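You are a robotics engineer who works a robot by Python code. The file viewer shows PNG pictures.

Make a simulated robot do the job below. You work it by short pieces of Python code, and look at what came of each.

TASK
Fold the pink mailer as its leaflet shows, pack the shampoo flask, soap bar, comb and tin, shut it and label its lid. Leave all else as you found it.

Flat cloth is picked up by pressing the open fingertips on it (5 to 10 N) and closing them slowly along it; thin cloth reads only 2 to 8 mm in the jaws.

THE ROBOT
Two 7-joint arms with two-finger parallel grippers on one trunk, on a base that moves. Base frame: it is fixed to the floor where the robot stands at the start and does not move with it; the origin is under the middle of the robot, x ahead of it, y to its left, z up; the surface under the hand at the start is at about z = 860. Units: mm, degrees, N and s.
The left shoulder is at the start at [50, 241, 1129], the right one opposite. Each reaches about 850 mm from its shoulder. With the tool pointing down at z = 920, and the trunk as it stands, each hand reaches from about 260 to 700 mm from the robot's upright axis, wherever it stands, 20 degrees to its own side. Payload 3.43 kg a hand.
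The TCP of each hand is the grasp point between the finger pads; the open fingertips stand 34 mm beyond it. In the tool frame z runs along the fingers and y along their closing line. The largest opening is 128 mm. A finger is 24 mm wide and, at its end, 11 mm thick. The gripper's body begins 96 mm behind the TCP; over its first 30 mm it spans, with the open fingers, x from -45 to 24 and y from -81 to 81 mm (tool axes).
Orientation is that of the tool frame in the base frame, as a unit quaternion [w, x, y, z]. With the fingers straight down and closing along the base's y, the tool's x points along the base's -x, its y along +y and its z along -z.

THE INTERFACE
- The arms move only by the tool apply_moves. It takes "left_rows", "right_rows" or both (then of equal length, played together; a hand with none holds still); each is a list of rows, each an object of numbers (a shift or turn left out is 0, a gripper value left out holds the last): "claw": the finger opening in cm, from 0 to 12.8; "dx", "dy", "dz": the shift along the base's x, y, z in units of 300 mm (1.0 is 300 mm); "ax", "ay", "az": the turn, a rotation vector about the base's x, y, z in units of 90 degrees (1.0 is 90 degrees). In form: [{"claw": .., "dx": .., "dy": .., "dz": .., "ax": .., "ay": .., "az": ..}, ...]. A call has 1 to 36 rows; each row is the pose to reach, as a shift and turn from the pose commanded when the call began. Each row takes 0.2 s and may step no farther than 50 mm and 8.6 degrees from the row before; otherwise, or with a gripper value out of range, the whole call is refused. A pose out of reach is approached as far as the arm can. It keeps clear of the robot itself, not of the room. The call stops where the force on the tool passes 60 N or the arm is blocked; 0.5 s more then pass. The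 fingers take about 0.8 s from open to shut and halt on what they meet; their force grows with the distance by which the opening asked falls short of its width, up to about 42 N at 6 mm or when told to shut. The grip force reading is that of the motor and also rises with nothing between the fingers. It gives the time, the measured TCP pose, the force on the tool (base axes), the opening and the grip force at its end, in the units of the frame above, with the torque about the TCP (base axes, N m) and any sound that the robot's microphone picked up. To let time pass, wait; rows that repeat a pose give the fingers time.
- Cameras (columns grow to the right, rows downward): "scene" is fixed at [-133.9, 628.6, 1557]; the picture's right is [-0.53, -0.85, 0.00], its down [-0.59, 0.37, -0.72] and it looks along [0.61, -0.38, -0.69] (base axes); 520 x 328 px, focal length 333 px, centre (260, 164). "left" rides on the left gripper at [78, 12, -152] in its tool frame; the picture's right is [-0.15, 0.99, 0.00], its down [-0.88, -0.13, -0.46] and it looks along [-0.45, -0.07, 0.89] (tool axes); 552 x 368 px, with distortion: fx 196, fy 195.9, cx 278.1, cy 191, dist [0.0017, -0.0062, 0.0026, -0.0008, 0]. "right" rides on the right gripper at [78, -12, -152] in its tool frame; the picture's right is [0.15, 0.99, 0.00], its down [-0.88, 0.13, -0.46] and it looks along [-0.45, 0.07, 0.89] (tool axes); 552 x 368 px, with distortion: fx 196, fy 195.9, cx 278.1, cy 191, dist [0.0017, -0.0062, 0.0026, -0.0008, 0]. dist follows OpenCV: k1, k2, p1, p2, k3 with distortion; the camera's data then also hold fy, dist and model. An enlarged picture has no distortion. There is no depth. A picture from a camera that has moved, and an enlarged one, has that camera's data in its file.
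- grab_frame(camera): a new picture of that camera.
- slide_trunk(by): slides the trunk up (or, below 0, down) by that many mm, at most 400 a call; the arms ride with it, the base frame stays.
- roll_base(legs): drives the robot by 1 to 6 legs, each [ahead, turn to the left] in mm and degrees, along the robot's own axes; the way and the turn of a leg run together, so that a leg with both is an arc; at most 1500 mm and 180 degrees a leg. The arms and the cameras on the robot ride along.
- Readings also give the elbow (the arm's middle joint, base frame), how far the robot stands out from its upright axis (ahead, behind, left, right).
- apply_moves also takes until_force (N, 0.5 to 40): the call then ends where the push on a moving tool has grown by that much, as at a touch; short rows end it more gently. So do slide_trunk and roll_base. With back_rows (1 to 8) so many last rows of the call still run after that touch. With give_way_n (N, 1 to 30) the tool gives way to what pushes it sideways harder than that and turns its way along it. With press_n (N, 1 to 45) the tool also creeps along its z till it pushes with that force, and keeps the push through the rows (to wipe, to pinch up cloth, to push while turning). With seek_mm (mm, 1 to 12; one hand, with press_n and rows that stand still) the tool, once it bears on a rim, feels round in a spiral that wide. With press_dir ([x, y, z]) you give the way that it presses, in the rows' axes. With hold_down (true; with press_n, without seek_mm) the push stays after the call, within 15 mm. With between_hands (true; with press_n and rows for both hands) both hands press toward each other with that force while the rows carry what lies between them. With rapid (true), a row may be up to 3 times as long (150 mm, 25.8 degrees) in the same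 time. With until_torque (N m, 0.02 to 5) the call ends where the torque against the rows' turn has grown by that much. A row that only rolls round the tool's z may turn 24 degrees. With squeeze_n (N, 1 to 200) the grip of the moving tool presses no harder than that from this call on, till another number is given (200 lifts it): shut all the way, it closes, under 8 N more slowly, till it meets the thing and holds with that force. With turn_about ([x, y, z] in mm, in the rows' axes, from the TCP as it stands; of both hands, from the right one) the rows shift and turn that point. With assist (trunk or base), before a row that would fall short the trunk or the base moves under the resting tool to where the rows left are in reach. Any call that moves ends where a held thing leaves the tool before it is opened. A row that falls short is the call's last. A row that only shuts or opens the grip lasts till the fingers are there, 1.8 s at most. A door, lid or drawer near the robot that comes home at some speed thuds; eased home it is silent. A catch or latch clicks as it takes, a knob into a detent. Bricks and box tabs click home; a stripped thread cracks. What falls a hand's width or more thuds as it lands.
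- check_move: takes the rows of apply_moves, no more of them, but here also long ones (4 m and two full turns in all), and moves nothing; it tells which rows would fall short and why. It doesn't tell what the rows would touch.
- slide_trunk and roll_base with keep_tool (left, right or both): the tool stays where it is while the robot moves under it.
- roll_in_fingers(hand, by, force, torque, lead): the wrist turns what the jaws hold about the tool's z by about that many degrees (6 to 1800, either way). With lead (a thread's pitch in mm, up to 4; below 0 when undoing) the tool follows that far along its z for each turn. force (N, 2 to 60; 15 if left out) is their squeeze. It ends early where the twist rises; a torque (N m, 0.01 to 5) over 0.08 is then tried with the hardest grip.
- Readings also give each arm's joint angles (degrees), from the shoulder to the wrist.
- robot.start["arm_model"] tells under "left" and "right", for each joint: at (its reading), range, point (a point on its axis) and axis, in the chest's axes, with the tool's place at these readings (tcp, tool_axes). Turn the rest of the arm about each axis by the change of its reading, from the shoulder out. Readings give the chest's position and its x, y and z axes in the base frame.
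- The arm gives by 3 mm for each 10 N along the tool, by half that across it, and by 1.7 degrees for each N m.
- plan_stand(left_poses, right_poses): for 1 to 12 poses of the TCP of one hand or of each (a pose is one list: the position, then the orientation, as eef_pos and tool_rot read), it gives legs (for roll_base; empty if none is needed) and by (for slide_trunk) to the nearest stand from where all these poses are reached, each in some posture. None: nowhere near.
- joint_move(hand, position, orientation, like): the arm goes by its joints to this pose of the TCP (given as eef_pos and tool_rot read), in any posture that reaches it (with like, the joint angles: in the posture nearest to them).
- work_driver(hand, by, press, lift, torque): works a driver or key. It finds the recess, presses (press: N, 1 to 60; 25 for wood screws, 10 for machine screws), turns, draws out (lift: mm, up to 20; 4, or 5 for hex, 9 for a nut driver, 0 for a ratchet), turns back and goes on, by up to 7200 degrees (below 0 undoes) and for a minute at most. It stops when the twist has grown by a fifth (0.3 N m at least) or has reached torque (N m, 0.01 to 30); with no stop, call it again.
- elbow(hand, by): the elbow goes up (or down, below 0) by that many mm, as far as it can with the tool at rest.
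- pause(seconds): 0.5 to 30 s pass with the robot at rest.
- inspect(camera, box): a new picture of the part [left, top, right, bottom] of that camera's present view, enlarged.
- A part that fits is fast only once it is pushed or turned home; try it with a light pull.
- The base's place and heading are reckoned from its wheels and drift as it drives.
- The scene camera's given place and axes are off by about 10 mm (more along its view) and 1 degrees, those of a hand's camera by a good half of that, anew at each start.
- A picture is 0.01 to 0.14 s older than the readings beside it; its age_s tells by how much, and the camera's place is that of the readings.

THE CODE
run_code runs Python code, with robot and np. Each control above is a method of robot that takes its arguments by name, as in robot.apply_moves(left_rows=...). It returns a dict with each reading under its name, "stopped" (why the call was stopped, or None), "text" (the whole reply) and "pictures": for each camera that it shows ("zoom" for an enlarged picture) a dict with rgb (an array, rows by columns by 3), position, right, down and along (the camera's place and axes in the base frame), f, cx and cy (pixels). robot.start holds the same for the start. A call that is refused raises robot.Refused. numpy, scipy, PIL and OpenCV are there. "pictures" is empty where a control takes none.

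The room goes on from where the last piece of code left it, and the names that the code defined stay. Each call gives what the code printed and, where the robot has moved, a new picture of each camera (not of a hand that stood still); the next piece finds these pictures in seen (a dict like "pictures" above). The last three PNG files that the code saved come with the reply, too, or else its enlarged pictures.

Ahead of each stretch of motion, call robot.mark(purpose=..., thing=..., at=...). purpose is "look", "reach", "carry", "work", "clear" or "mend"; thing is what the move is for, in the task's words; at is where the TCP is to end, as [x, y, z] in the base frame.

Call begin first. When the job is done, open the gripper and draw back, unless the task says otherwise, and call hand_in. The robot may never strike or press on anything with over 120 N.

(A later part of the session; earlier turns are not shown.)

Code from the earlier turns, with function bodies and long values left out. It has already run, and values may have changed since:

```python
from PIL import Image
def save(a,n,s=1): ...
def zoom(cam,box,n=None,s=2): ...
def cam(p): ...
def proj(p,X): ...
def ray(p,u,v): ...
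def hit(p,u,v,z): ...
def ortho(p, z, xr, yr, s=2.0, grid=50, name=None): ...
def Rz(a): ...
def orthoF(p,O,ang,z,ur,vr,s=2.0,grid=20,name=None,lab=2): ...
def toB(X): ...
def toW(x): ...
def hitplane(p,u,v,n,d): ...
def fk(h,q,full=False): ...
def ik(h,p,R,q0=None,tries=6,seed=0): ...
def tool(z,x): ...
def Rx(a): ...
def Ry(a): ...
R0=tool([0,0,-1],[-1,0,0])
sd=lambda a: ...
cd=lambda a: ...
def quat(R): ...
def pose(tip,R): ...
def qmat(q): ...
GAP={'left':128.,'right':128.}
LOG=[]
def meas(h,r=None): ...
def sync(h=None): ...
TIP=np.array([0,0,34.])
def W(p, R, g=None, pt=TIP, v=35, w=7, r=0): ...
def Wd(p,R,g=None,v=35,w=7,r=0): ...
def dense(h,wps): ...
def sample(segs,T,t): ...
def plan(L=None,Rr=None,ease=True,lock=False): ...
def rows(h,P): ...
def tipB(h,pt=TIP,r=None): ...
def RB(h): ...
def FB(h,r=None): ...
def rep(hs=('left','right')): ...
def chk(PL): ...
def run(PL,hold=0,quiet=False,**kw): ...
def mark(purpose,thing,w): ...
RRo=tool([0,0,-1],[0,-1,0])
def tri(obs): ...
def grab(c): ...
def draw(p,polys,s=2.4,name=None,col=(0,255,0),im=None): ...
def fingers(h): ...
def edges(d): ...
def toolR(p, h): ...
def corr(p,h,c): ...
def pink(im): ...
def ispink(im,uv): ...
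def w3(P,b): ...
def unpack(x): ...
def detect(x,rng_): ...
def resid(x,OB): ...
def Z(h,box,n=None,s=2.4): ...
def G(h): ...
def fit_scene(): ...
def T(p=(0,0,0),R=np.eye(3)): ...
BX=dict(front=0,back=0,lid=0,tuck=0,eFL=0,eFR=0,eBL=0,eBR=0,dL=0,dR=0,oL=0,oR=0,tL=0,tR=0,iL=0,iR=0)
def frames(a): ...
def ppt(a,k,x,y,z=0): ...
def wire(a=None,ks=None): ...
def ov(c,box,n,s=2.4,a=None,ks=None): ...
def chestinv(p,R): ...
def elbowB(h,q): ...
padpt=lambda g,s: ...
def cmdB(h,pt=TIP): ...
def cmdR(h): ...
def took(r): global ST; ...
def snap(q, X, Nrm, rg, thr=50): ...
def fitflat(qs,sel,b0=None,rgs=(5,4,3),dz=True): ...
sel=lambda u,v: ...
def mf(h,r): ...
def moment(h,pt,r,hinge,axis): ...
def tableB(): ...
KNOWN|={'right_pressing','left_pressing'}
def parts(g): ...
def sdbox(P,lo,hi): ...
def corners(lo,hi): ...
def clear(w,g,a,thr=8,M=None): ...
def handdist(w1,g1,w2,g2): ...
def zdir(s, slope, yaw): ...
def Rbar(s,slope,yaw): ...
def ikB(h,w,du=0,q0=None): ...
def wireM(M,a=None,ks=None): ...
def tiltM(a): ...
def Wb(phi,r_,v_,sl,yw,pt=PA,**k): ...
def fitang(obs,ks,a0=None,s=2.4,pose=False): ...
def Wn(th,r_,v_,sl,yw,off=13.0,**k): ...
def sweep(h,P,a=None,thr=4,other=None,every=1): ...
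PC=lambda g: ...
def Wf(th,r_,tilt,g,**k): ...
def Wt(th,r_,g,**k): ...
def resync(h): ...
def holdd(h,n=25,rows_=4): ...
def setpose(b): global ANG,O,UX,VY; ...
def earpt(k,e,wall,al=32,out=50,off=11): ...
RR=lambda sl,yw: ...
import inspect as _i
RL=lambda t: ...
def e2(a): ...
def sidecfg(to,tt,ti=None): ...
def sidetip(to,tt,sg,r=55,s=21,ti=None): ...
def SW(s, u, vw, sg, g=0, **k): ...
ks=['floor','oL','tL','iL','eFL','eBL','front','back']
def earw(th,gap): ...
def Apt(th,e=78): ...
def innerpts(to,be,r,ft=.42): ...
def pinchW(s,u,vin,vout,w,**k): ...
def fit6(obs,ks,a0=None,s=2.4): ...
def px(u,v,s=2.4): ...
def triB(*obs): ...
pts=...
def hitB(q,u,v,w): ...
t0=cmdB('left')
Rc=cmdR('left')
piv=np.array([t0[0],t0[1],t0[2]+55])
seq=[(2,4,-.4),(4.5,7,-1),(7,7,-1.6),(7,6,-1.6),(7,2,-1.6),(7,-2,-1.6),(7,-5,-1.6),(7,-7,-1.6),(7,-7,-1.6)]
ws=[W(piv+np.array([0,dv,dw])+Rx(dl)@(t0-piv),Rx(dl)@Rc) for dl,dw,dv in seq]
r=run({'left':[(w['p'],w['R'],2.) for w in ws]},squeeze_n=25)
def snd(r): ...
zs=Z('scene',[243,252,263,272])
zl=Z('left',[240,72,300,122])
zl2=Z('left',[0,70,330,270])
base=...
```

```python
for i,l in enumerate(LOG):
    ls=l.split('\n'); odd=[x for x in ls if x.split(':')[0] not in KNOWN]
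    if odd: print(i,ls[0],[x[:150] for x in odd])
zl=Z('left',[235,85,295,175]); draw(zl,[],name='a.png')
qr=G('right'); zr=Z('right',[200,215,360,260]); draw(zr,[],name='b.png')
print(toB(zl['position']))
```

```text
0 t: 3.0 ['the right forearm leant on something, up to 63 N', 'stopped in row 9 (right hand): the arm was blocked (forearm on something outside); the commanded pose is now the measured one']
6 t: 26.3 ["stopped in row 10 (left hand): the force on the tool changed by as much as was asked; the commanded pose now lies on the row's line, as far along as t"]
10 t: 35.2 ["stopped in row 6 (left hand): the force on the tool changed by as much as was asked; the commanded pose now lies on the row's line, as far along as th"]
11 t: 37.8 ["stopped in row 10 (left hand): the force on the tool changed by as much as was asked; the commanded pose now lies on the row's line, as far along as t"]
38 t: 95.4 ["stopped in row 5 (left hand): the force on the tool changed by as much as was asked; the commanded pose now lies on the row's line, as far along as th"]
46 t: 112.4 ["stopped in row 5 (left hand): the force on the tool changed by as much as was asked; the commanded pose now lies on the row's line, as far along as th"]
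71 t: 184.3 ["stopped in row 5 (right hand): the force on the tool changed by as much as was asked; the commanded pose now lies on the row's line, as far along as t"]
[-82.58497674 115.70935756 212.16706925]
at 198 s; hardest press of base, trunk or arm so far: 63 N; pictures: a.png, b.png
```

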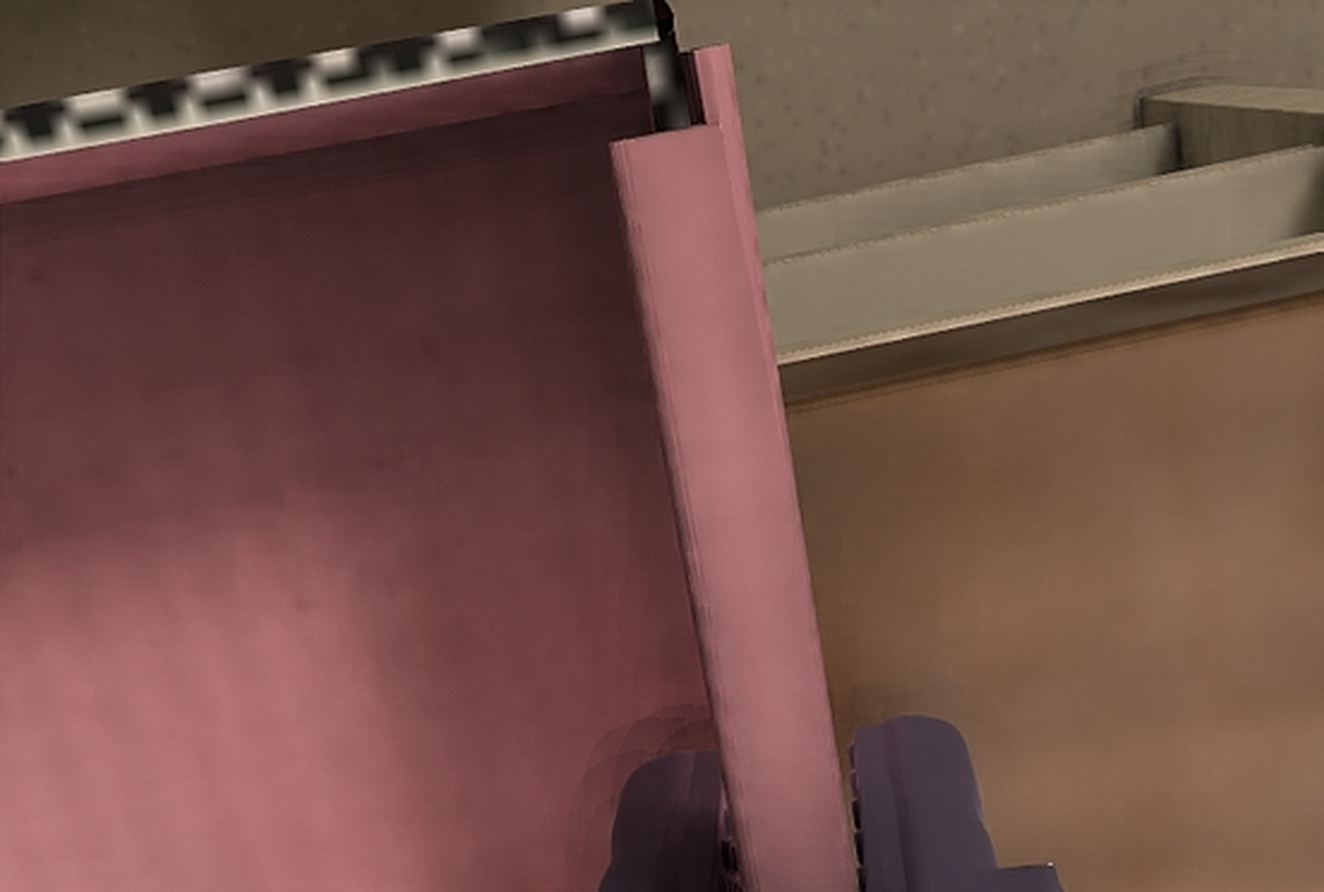

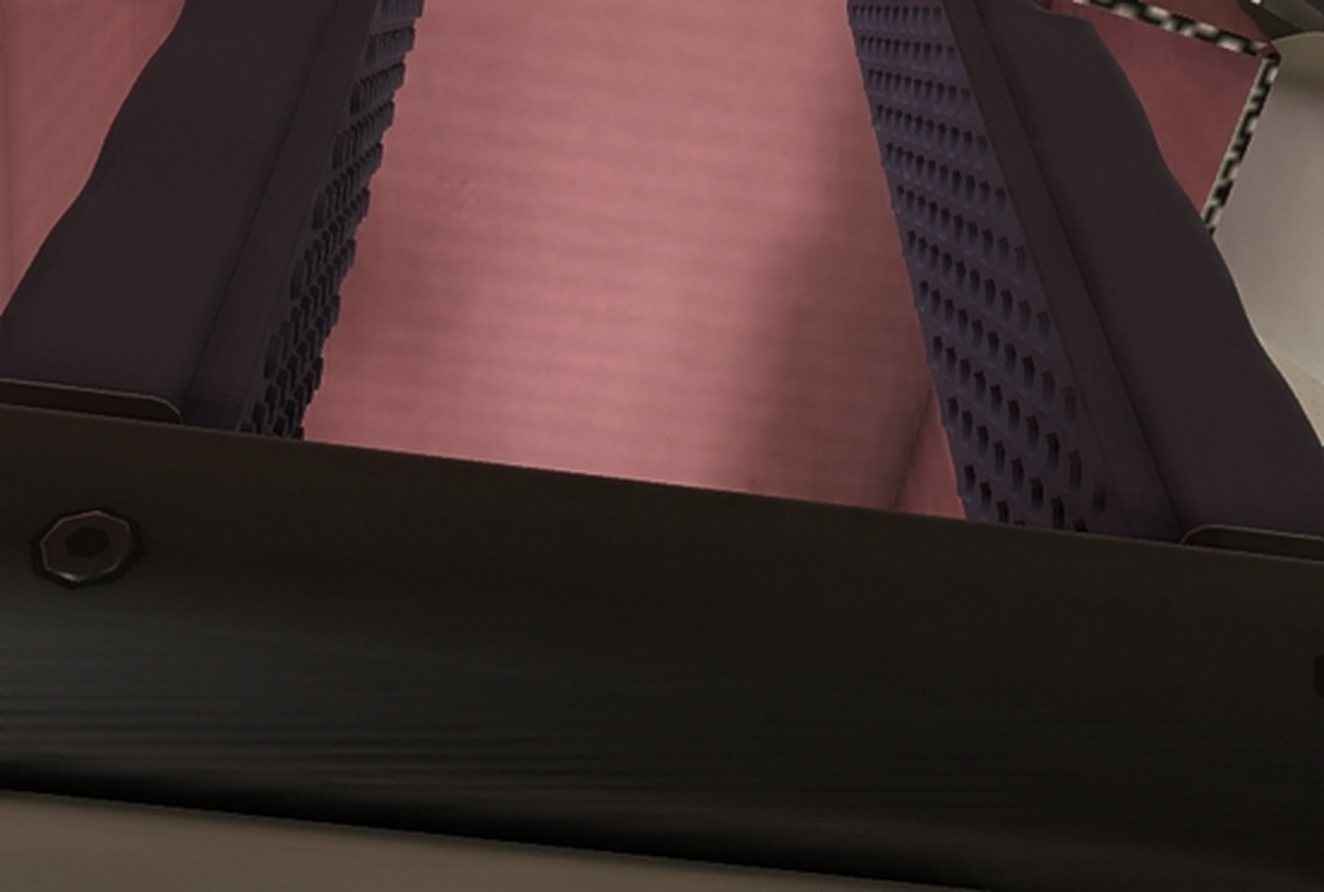

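```python
_parts0=parts
def parts(g):
    d_=dict(_parts0(g)); d_['conn']=[(-66,-22,-175),(-45,22,-125)]; return d_
wl=dict(zip('pR',meas('left')))
def Rpress(slope,yaw,s=-1,roll=0):
    z=np.array([cd(slope)*sd(yaw),-s*cd(slope)*cd(yaw),-sd(slope)]); R_=tool(z,(0,0,-1)); return R_@Rz(roll)
aa=dict(BX,oL=90,tL=70,iL=110,eFL=90,eBL=90,front=87.5,back=87)
for slope in (35,42,50):
  for yaw in (25,35,45):
    for roll,pt in ((0,(12,0,34)),(90,(0,-11,34))):
        R_=Rpress(slope,yaw,-1,roll); w=W((-40,114.5,84),R_,0,pt=pt)
        print(slope,yaw,roll,'hand',handdist(w,0,wl,12),[c for c in clear(w,0,aa,10).split() if not c.startswith('f')],ikB('right',w),R_[:,0].round(1))
```

```text
35 25 0 hand 6 [] (0.0, [72, 26, -81, 138, 39, -64, 51], [-43.0, -361.0, 189.0]) [-0.2 -0.5 -0.8]
35 25 90 hand -1 [] (0.0, [64, 24, -75, 138, 39, -69, 135], [-56.0, -354.0, 150.0]) [-0.9  0.4 -0. ]
35 35 0 hand 1 [] (0.0, [81, 19, -90, 140, 31, -74, 72], [-23.0, -326.0, 226.0]) [-0.3 -0.5 -0.8]
35 35 90 hand -10 [] (0.0, [58, 16, -74, 140, 27, -85, 142], [-59.0, -312.0, 119.0]) [-0.8  0.6 -0. ]
35 45 0 hand -3 [] (0.0, [92, 10, -97, 139, 30, -83, 93], [-11.0, -275.0, 281.0]) [-0.4 -0.4 -0.8]
35 45 90 hand -13 [] (0.0, [51, 7, -74, 139, 15, -100, 145], [-75.0, -261.0, 84.0]) [-0.7  0.7 -0. ]
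42 25 0 hand -6 [] (0.0, [83, 23, -85, 134, 50, -65, 54], [-26.0, -343.0, 242.0]) [-0.3 -0.6 -0.7]
42 25 90 hand -17 [] (0.0, [72, 21, -76, 134, 49, -73, 137], [-34.0, -336.0, 189.0]) [-0.9  0.4 -0. ]
42 35 0 hand -10 [] (0.0, [90, 17, -90, 136, 45, -71, 73], [-16.0, -312.0, 277.0]) [-0.4 -0.5 -0.7]
42 35 90 hand -18 [] (0.0, [70, 14, -76, 136, 40, -85, 148], [-30.0, -302.0, 177.0]) [-0.8  0.6 -0. ]
42 45 0 hand -13 [] (0.0, [99, 9, -96, 135, 45, -78, 92], [-14.0, -270.0, 323.0]) [-0.5 -0.5 -0.7]
42 45 90 hand -18 [] (0.0, [66, 6, -76, 135, 32, -99, 156], [-34.0, -259.0, 154.0]) [-0.7  0.7 -0. ]
50 25 0 hand -22 [] (0.0, [91, 18, -86, 128, 63, -66, 53], [-18.0, -321.0, 284.0]) [-0.3 -0.7 -0.6]
50 25 90 hand -30 [] (0.0, [81, 17, -78, 128, 60, -75, 138], [-19.0, -315.0, 233.0]) [-0.9  0.4 -0. ]
50 35 0 hand -21 [] (0.0, [97, 14, -90, 130, 59, -70, 70], [-16.0, -296.0, 314.0]) [-0.4 -0.6 -0.6]
50 35 90 hand -25 [] (0.0, [82, 12, -79, 130, 55, -82, 152], [-14.0, -290.0, 238.0]) [-0.8  0.6 -0. ]
50 45 0 hand -24 [] (0.0, [104, 8, -94, 129, 59, -73, 86], [-19.0, -265.0, 349.0]) [-0.5 -0.5 -0.6]
50 45 90 hand -21 [] (0.0, [79, 6, -78, 129, 49, -94, 161], [-15.0, -255.0, 219.0]) [-0.7  0.7 -0. ]
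at 198 s; hardest press of base, trunk or arm so far: 63 N; pictures: none, as the robot has not moved
```

```python
def lowpt(R_,g=0):
    # middle of the lowest edge of the closed fingertips
    c=np.array([[a,b,34] for a in(-12,12) for b in(-11-g/2,11+g/2)]); z=(c@R_.T)[:,2]; o=np.argsort(z)
    return (c[o[0]]+c[o[1]])/2 if z[o[1]]-z[o[0]]<1 else c[o[0]]
def minclear(w,g,a,skip=('f',)):
    v=[(float(c.split(':')[1]),c) for c in clear(w,g,a,60).split() if not c.startswith(skip)]
    return min(v) if v else (60,'')
res=[]
for slope in (15,20,25,30):
  for yaw in (0,10,18,26):
    for roll in (0,90,180):
        R_=Rpress(slope,yaw,-1,roll); w=W((-40,114.5,84),R_,0,pt=lowpt(R_))
        hd=handdist(w,0,wl,12); mc=minclear(w,0,aa,('f','F'))
        if min(hd,mc[0])>8: print(slope,yaw,roll,'hand',hd,mc[1],clear(w,0,aa,6),ikB('right',w))
```

```text
15 0 90 hand 9 wrist/front:13 f-/tL:3 f-/iL:3 (0.0, [44, 38, -63, 125, 85, -34, 63], [-133.0, -421.0, 96.0])
20 10 180 hand 10 conn/front:9 f+/tL:3 f-/tL:2 f+/iL:3 f-/iL:2 (0.0, [88, 38, -109, 133, 9, -18, -109], [-63.0, -422.0, 261.0])
20 18 180 hand 10 conn/front:9 f+/tL:3 f-/tL:2 f+/iL:3 f-/iL:2 (0.0, [79, 37, -101, 138, 9, -34, -111], [-64.0, -417.0, 221.0])
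20 26 180 hand 9 conn/front:14 f-/oL:5 f+/tL:3 f-/tL:2 f+/iL:3 f-/iL:2 (0.0, [77, 32, -102, 142, 2, -50, -103], [-53.0, -393.0, 211.0])
25 18 180 hand 9 conn/front:24 f+/tL:3 f-/tL:2 f+/iL:3 f-/iL:2 (0.0, [85, 35, -102, 138, 20, -37, -114], [-53.0, -405.0, 247.0])
at 198 s; hardest press of base, trunk or arm so far: 63 N; pictures: none, as the robot has not moved
```

```python
wl2=W((-4,118.6,26),Rx(2)@R0)
res=[]
for u in (-45,-32,28,42):
 for slope in (24,28,32,36):
  for yaw in (-12,0,10,20,30):
    for roll in (0,90):
        R_=Rpress(slope,yaw,-1,roll); w=W((u,114.5,84),R_,0,pt=lowpt(R_))
        hd=handdist(w,0,wl2,11)
        if hd<10: continue
        mc=minclear(w,0,aa,('f','F'))
        if mc[0]>6: res.append((min(hd,mc[0]),u,slope,yaw,roll,hd,mc[1],w))
res.sort(key=lambda x:-x[0])
for x in res[:14]: print(x[:-1],ikB('right',x[-1]))
# palm variant
for sl in (38,43):
    R_=Ry(-(90-sl))@R0; print(R_[:,2].round(2),R_[:,0].round(2))
    w=W((-50,118.5,84),R_,10,pt=(24,0,-96)); print(toB(w['p']+w['R']@TIP).round(),clear(w,10,aa,10),ikB('left',w))
```

```text
(14, -45, 24, 30, 0, 14, 'cam/front:23') (2.6, [70, 28, -93, 143, 11, -62, 68], [-52.0, -371.0, 175.0])
(13, -45, 28, 30, 0, 13, 'cam/front:26') (0.0, [59, 25, -80, 143, 21, -70, 54], [-68.0, -358.0, 130.0])
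(13, -45, 32, 20, 0, 13, 'cam/front:14') (0.0, [63, 29, -76, 138, 40, -60, 40], [-64.0, -378.0, 154.0])
(12.0, -45, 28, 20, 90, 13, 'body/front:12') (0.0, [51, 29, -69, 139, 36, -60, 122], [-96.0, -380.0, 104.0])
(12.0, -45, 28, 30, 90, 13, 'body/front:12') (0.0, [40, 20, -66, 143, 21, -76, 125], [-121.0, -333.0, 51.0])
(12, -45, 32, 30, 0, 12, 'cam/front:31') (0.0, [70, 24, -84, 141, 28, -70, 60], [-43.0, -350.0, 176.0])
(11, -45, 32, 10, 0, 11, 'cam/front:14') (0.0, [60, 32, -70, 133, 57, -53, 18], [-76.0, -391.0, 145.0])
(10, -45, 28, 10, 90, 10, 'body/front:12') (0.0, [53, 33, -67, 134, 55, -51, 104], [-96.0, -398.0, 119.0])
(10, -45, 32, 20, 90, 10, 'body/front:22') (0.0, [59, 28, -72, 138, 40, -62, 126], [-73.0, -373.0, 133.0])
[ 0.79  0.   -0.62] [-0.62  0.   -0.79]
[ 67. 118.  23.] f+/back:7 f-/back:5 F+/eFL:4 F-/eFL:5 body/eFL:8 f+/eBL:3 f-/eBL:5 F+/eBL:3 F-/eBL:5 f+/oL:0 f-/oL:8 F+/oL:0 F-/oL:8 body/oL:5 F+/tL:0 F-/tL:2 body/tL:3 f+/iL:6 f-/iL:2 F+/iL:6 F-/iL:2 body/iL:2 f+/table:13 f-/table:13 (0.0, [72, 38, -97, 143, 16, -101, 99], [-91.0, 414.0, 195.0])
[ 0.73  0.   -0.68] [-0.68  0.   -0.73]
[ 61. 118.  13.] f+/floor:3 f-/floor:3 f-/back:10 F+/eFL:3 F-/eFL:5 body/eFL:8 f+/eBL:3 f-/eBL:5 F+/eBL:3 F-/eBL:5 f+/oL:0 f-/oL:8 F+/oL:0 F-/oL:8 body/oL:5 F+/tL:0 F-/tL:2 body/tL:3 f+/iL:6 f-/iL:2 F+/iL:6 F-/iL:2 body/iL:2 f+/table:4 f-/table:4 (0.0, [81, 38, -102, 142, 26, -97, 104], [-80.0, 412.0, 230.0])
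at 198 s; hardest press of base, trunk or arm so far: 63 N; pictures: none, as the robot has not moved
```

```python
BX.update(oL=90,tL=68,iL=112,eFL=90,eBL=90,front=87.5,back=87)
wl2=W((-4,118.8,24),Rx(2.7)@R0)
Rp=Rpress(31,22); ptp=lowpt(Rp); print(ptp)
wp=W((-48,114.8,93),Rp,0,pt=ptp,v=14)
print(handdist(wp,0,wl2,11),clear(wp,0,BX,20)); w_=W((-48,114.8,78),Rp,0,pt=ptp); print(handdist(w_,0,wl2,11),clear(w_,0,BX,14))
Rr=[W((1,-130,98),RRo,50,v=15,r=.6),W((-18,-70,118),Rpress(68,12),20,v=30,w=8,r=1.5),W((-42,30,112),Rpress(40,20),0,v=30,w=8,r=1.2),W((-47,95,100),Rp,0,pt=ptp,v=22,w=8,r=.6),wp]
P=plan(None,Rr); chk(P)
for i,(p,R_,g) in enumerate(P['right']):
    w=dict(p=p,R=R_); print(i,toB(p+R_@TIP).round(),handdist(w,g,wl2,11),clear(w,g,BX,12),ikB('right',w)[1:])
```

```text
[12.  0. 34.]
16 f+/eFL:17 f-/eFL:18 f+/oL:14 f-/oL:15 f+/tL:11 f-/tL:11 f+/iL:11 f-/iL:11
16 cam/front:7 f+/eFL:2 f-/eFL:5 f+/oL:2 f-/oL:6 f+/tL:-3 f-/tL:-1 f+/iL:-3 f-/iL:-0
15 rows: every row is in reach
0 [   0. -131.   78.] 108 f+/eFR:2 f-/eBR:2 ([111, 38, -99, 118, 106, -86, -11], [-77.0, -421.0, 361.0])
1 [   1. -130.   92.] 112  ([112, 38, -98, 117, 108, -87, -12], [-79.0, -420.0, 369.0])
2 [  -2. -120.  101.] 118  ([112, 40, -96, 118, 109, -86, -10], [-83.0, -427.0, 366.0])
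3 [  -8. -102.  107.] 118  ([108, 43, -91, 121, 108, -83, -5], [-88.0, -441.0, 350.0])
4 [-14. -83. 112.] 114  ([104, 46, -86, 124, 106, -79, 1], [-93.0, -452.0, 333.0])
5 [-20. -61. 115.] 93  ([100, 48, -81, 128, 102, -74, 6], [-96.0, -460.0, 315.0])
6 [-26. -37. 116.] 71  ([94, 49, -78, 133, 96, -69, 12], [-98.0, -466.0, 294.0])
7 [-32. -12. 114.] 51  ([88, 49, -75, 138, 87, -64, 19], [-98.0, -467.0, 270.0])
8 [-38.  14. 113.] 34  ([80, 48, -73, 142, 75, -59, 27], [-97.0, -463.0, 243.0])
9 [-41.  38. 112.] 22  ([97, 47, -95, 143, 63, -43, 41], [-91.0, -457.0, 301.0])
10 [-43.  60. 111.] 12  ([89, 43, -89, 143, 54, -47, 46], [-75.0, -440.0, 269.0])
11 [-44.  81. 111.] 13  ([84, 39, -89, 143, 45, -50, 52], [-63.0, -422.0, 250.0])
12 [-45. 101. 110.] 15  ([66, 33, -75, 143, 40, -60, 43], [-68.0, -396.0, 167.0])
13 [-45. 114. 105.] 16  ([66, 30, -77, 141, 38, -61, 45], [-62.0, -381.0, 164.0])
14 [-46. 121. 103.] 16 f+/tL:11 f-/tL:11 f+/iL:11 f-/iL:11 ([66, 28, -77, 140, 37, -61, 45], [-59.0, -374.0, 162.0])
at 198 s; hardest press of base, trunk or arm so far: 63 N; pictures: scene
```

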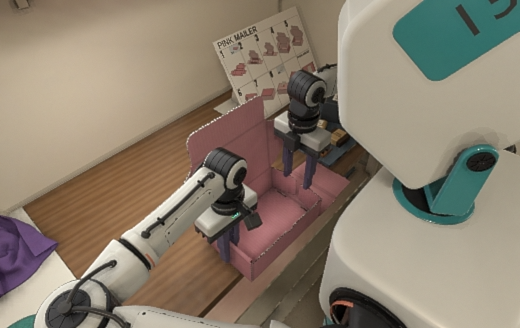

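```python
t0=cmdB('left'); Rc=cmdR('left')
piv=t0+Rc@np.array([0,0,-55.])
ws=[W(piv+np.array([0,dv,dw])+Rx(dl)@(t0-piv),Rx(dl)@Rc) for dl,dw,dv in [(-1,6,.2),(-2.2,11,.5),(-3,12.5,.7),(-3,12.5,.7)]]
mark('work','left inner wall of the pink mailer: hold it against the ears',ws[-1])
r=run({'left':[(w['p'],w['R'],2.) for w in ws]},squeeze_n=13)
wl2=dict(zip('pR',meas('left')))
Rr=[W((1,-130,98),RRo,50,v=15,r=.6),W((-20,-78,116),Rpress(66,13),20,v=30,w=8,r=1.5),W((-44,12,110),Rpress(36,21),0,v=30,w=8,r=1.2),W((-48,92,99),Rp,0,pt=ptp,v=22,w=8,r=.6),wp]
P=plan(None,Rr); chk(P); print(min(handdist(dict(p=p,R=R_),g,wl2,11) for p,R_,g in P['right']))
sweep('right',P['right'][1:],BX,thr=8)
mark('reach','top of the left inner wall of the pink mailer',wp)
r=run(P); rep(('left',)); snd(r); print(tipB('right',ptp))
qr=G('right'); draw(qr,wire(BX,ks),name='a.png')
zs=Z('scene',[190,150,340,290]); draw(zs,[],name='b.png')
zl2=Z('left',[120,70,330,240]); draw(zl2,[],name='c.png')
```

```text
t 199.2
 left: tip [ -3.2 118.8  23.1] z [ 0.01  0.05 -1.  ] F [ 0.2 -2.   4.8] T [-0.56 -0.32 -0.09] gap 10.9 gf 9.4 err [ 1.5 -1.3  4.5] q [90, 35, -86, 118, 91, -96, 82]
16 rows: right hand would fall short: row 9, 10, 11, 12, 13 (row 9: joint 4 at its end (1 is at the shoulder); short by 6.0 mm and 2.0 degrees; another posture of the arm reaches the last pose; with assist the robot looks for a place from which the rows are in reach)
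14
 >> None {'right hand out of reach, approached as far as the arm can': 'row 9 (row 9: joint 4 at its end (1 is at the shoulder); short by 6.0 mm and 2.0 degrees)'}
t 202.4
 right: tip [-36.2 -11.1 113.3] z [ 0.24  0.68 -0.69] F [ 0.1 -0.3 -0.5] T [0.01 0.02 0.01] gap 5.4 gf 0.0 err [  12.3 -127.8   16.1] q [78, 55, -70, 144, 79, -58, 21]
 left: tip [ -3.4 120.   22.7] z [ 0.01  0.05 -1.  ] F [-0.5  0.4  6.5] T [-0.7  -0.22 -0.06] gap 10.9 gf 11.4 err [1.3 0.  4.1] q [91, 35, -87, 118, 92, -95, 82]
sound: []
[-38.84016663 -19.02820767 104.69087519]
at 202 s; hardest press of base, trunk or arm so far: 63 N; pictures: scene, right, a.png, b.png, c.png
```

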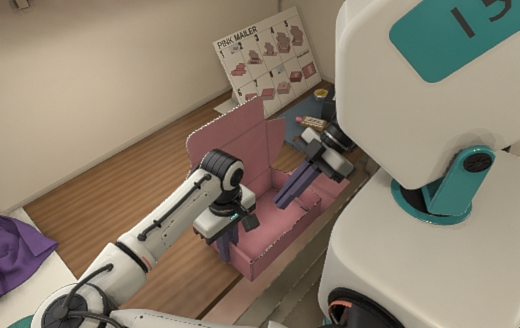

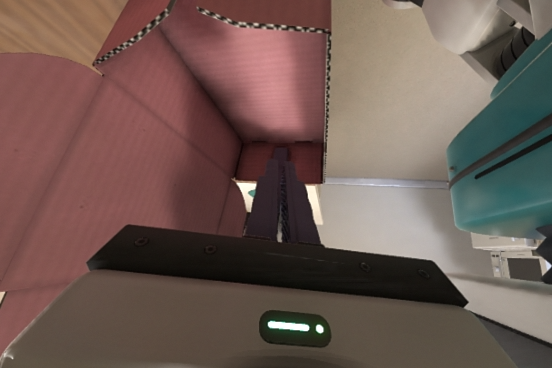

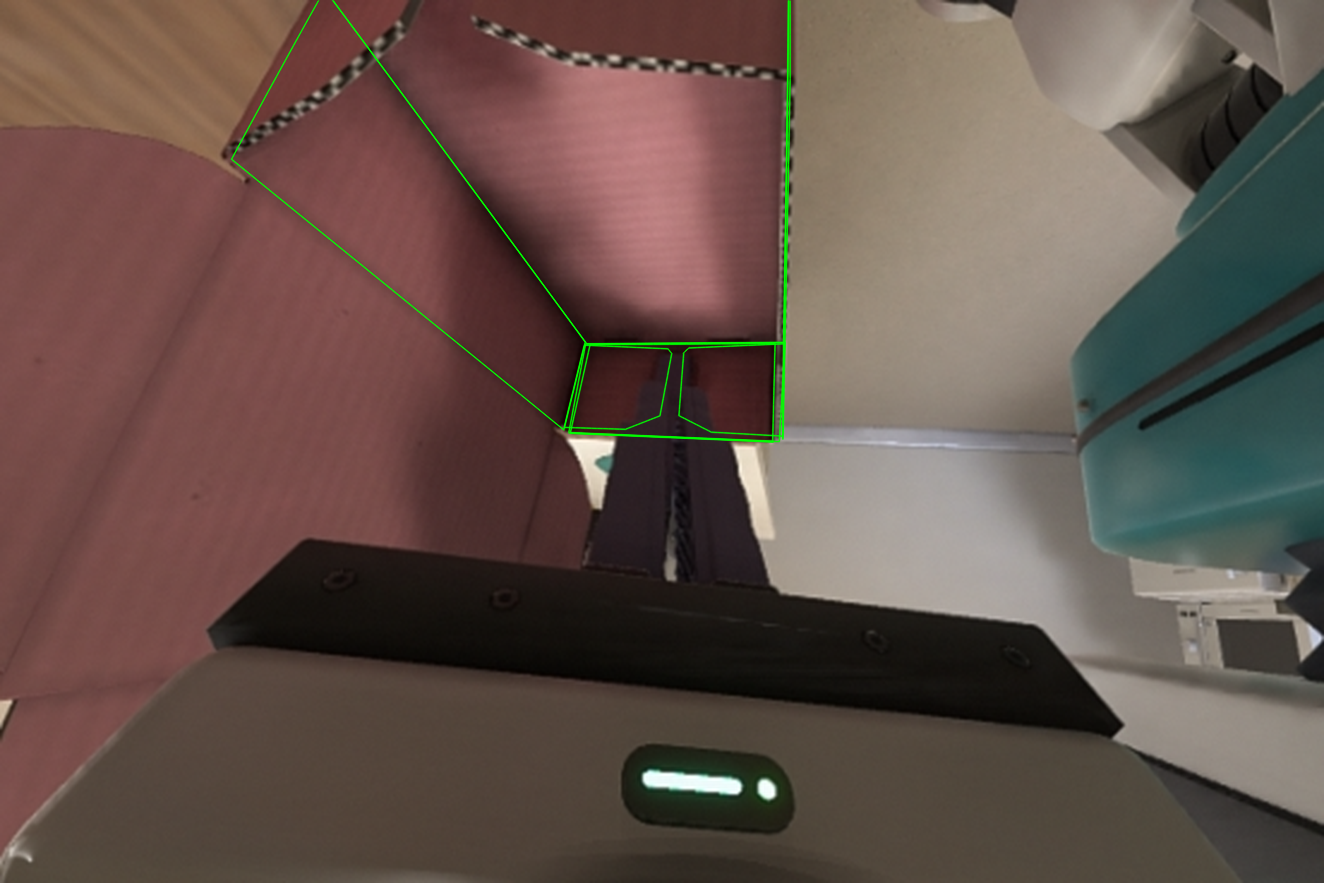

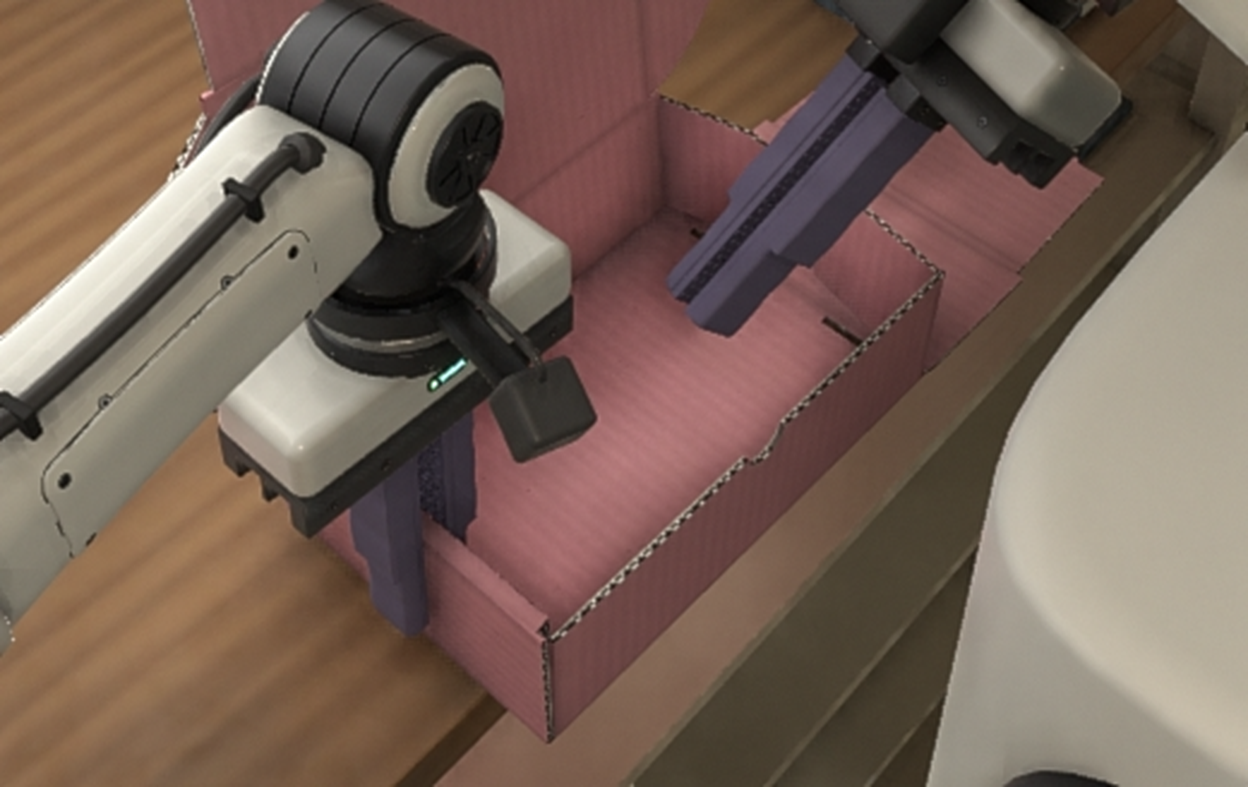

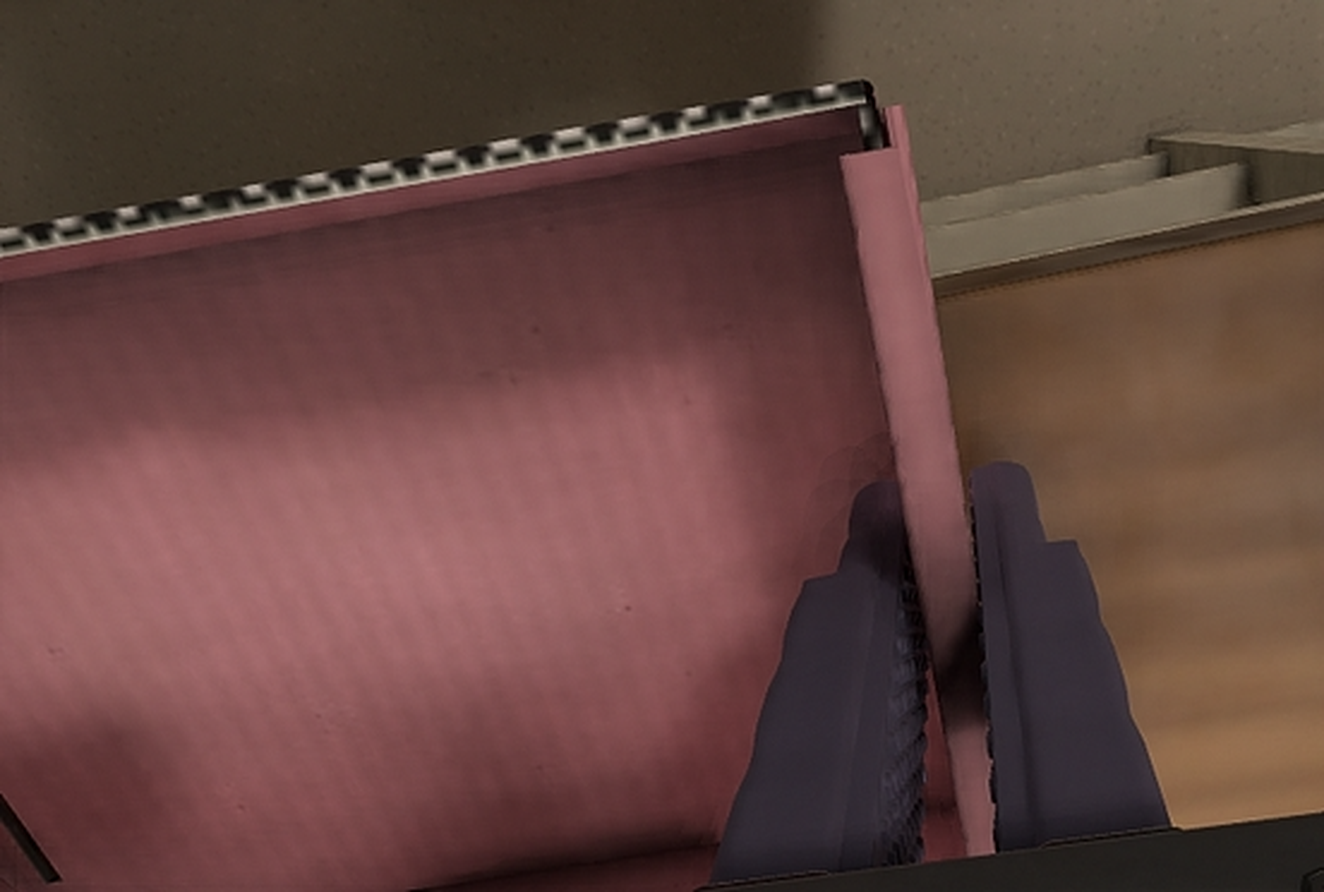

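```python
sync('right'); GAP['right']=5
zr=Z('right',[235,125,335,190]); im=draw(zr,[],name='a.png')
g=np.array(Image.open('a.png')).astype(float); g=np.clip((g/255)**.6*255*1.25,0,255).astype(np.uint8); Image.fromarray(g).save('a.png')
def chk(PL):
    n=len(next(iter(PL.values()))); idx=np.unique(np.linspace(0,n-1,min(n,36)).round().astype(int))
    r=robot.check_move(**{h+'_rows':rows(h,[P[i] for i in idx]) for h,P in PL.items()}); t=r['text']; print(n,'rows:',t[:400]); return 'short' not in t
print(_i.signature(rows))
```

```text
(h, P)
at 202 s; hardest press of base, trunk or arm so far: 63 N; pictures: a.png
```

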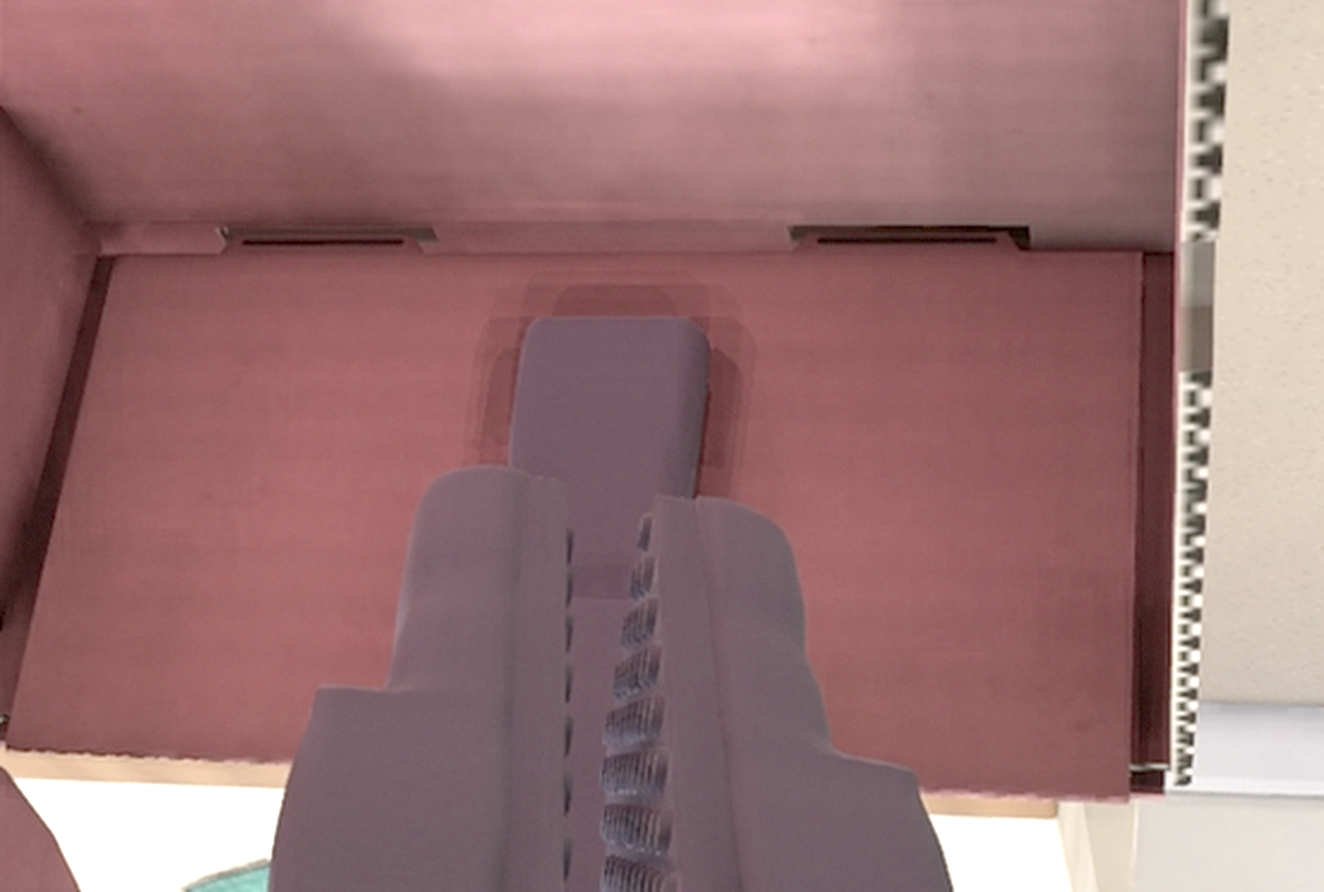

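```python
wl2=dict(zip('pR',meas('left')))
Rr=[W((-38,25,113),Rpress(39,17),0,v=25,w=8,r=1.),W((-45,75,103),Rpress(33,19),0,pt=ptp,v=22,w=8,r=.6),wp]
P=plan(None,Rr); ok=chk(P); print([handdist(dict(p=p,R=R_),g,wl2,11) for p,R_,g in P['right']])
sweep('right',P['right'],BX,thr=8)
if ok:
    r=run(P); rep(('left',)); snd(r); print(tipB('right',ptp))
    zr=Z('right',[205,95,365,215]); im=draw(zr,wire(BX,['tL','oL','iL']),name='a.png')
    zs=Z('scene',[210,200,310,290]); draw(zs,[],name='b.png')
    zl2=Z('left',[200,70,330,190]); draw(zl2,[],name='c.png')
```

```text
8 rows: every row is in reach
[42, 27, 15, 6, 11, 15, 16, 16]
t 204.5
 right: tip [-44.3 120.4 103.4] z [ 0.32  0.79 -0.52] F [ 0.3 -0.4  1.3] T [ 0.01 -0.02 -0.01] gap 0.0 gf 31.3 err [1.4 0.  0.3] q [66, 28, -76, 140, 38, -63, 45]
 left: tip [ -3.4 120.   22.7] z [ 0.01  0.05 -1.  ] F [-0.5 -0.5  7.1] T [-0.69 -0.19 -0.08] gap 10.9 gf 11.9 err [1.3 0.  4.1] q [91, 35, -87, 118, 92, -95, 82]
sound: []
[-46.6406118  114.59916964  93.1207537 ]
at 205 s; hardest press of base, trunk or arm so far: 63 N; pictures: scene, right, a.png, b.png, c.png
```

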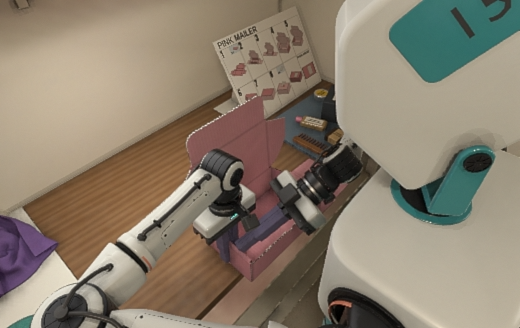

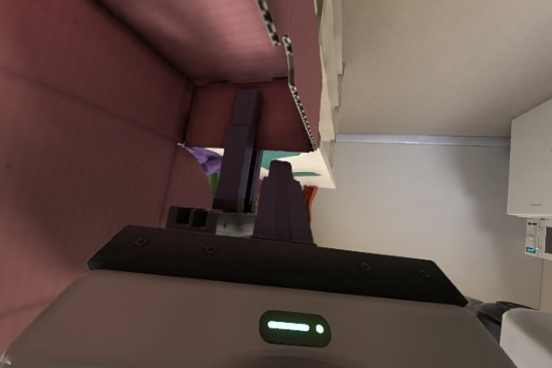

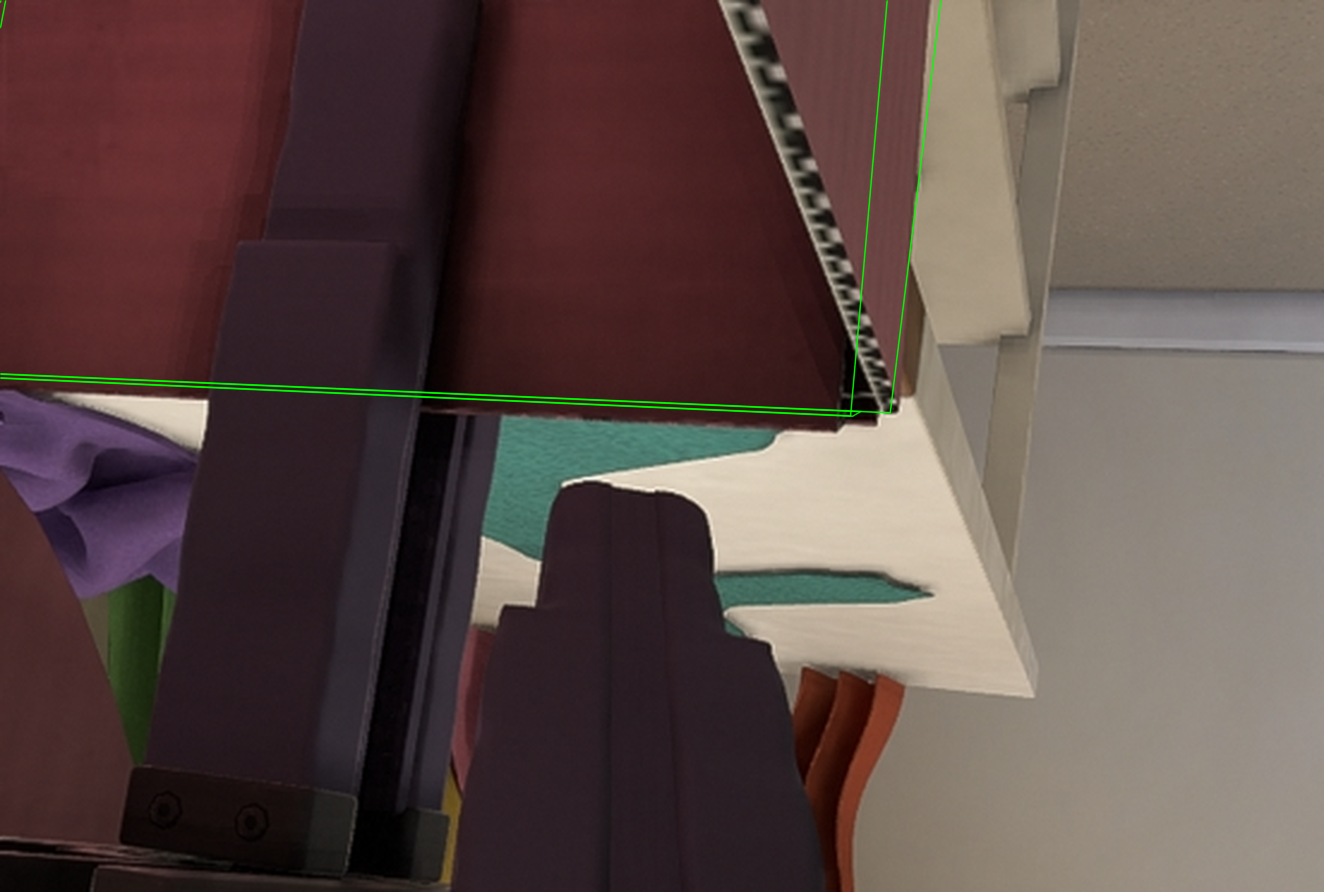

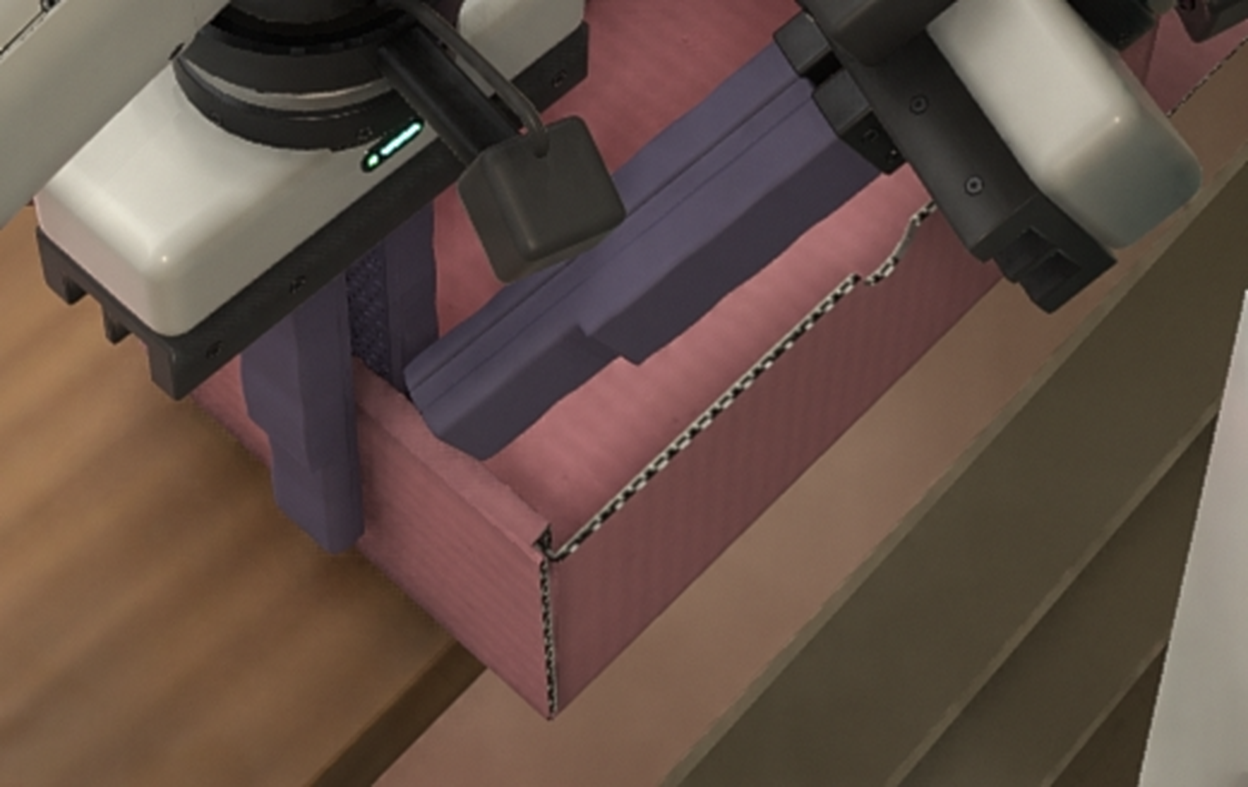

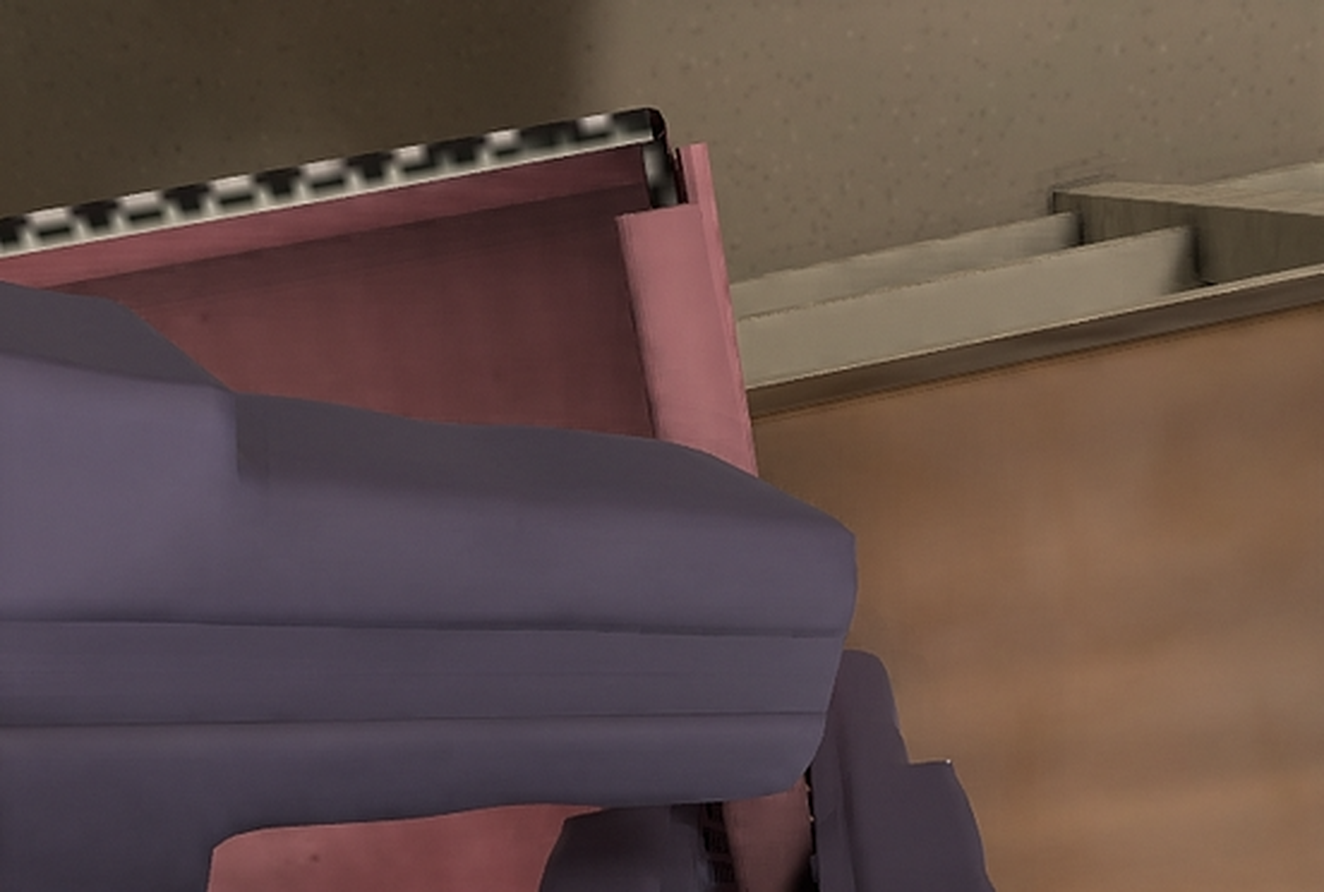

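```python
sync('right')
t0=cmdB('right',ptp); Rc=cmdR('right')
ws=[W(t0+np.array([0,0.3,-d_]),Rc,0,pt=ptp) for d_ in (4,8,11,14,17,20,23,26,29,32)]
mark('work','left inner wall of the pink mailer: press its top down, tabs into slots',W(t0+np.array([0,0,-12]),Rc,0,pt=ptp))
r=run({'right':[(w['p'],w['R'],0.) for w in ws]},until_force=32); rep(('left',)); snd(r); print(tipB('right',ptp))
def bright(q,name,gm=.6):
    im=draw(q,[]).astype(float); Image.fromarray(np.clip((im/255)**gm*255*1.2,0,255).astype(np.uint8)).save(name)
zr=Z('right',[180,65,330,165]); bright(zr,'a.png')
zs=Z('scene',[235,245,271,280]); draw(zs,[],name='b.png')
```

```text
>> stopped in row 10 (right hand): the force on the tool changed by as much as was asked; the commanded pose now lies on the row's line, as far along as the tool got {'heard': 'click, click'}
t 207.3
 right: tip [-44.4 119.3  91.5] z [ 0.33  0.82 -0.47] F [ 0.  -1.4  4.4] T [ 0.05 -0.02 -0.01] gap 0.0 gf 31.4 err [-0.2 -0.6  0.9] q [61, 30, -78, 141, 31, -58, 44]
 left: tip [ -2.2 121.   21.1] z [ 0.    0.03 -1.  ] F [0.3 0.3 0.1] T [-0.55  0.14 -0.07] gap 10.2 gf 9.6 err [2.7 1.4 2.5] q [91, 36, -87, 118, 92, -95, 81]
sound: ['heard: click, click']
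[-46.48550157 114.02370469  80.91069974]
at 207 s; hardest press of base, trunk or arm so far: 63 N; pictures: scene, right, a.png, b.png
```

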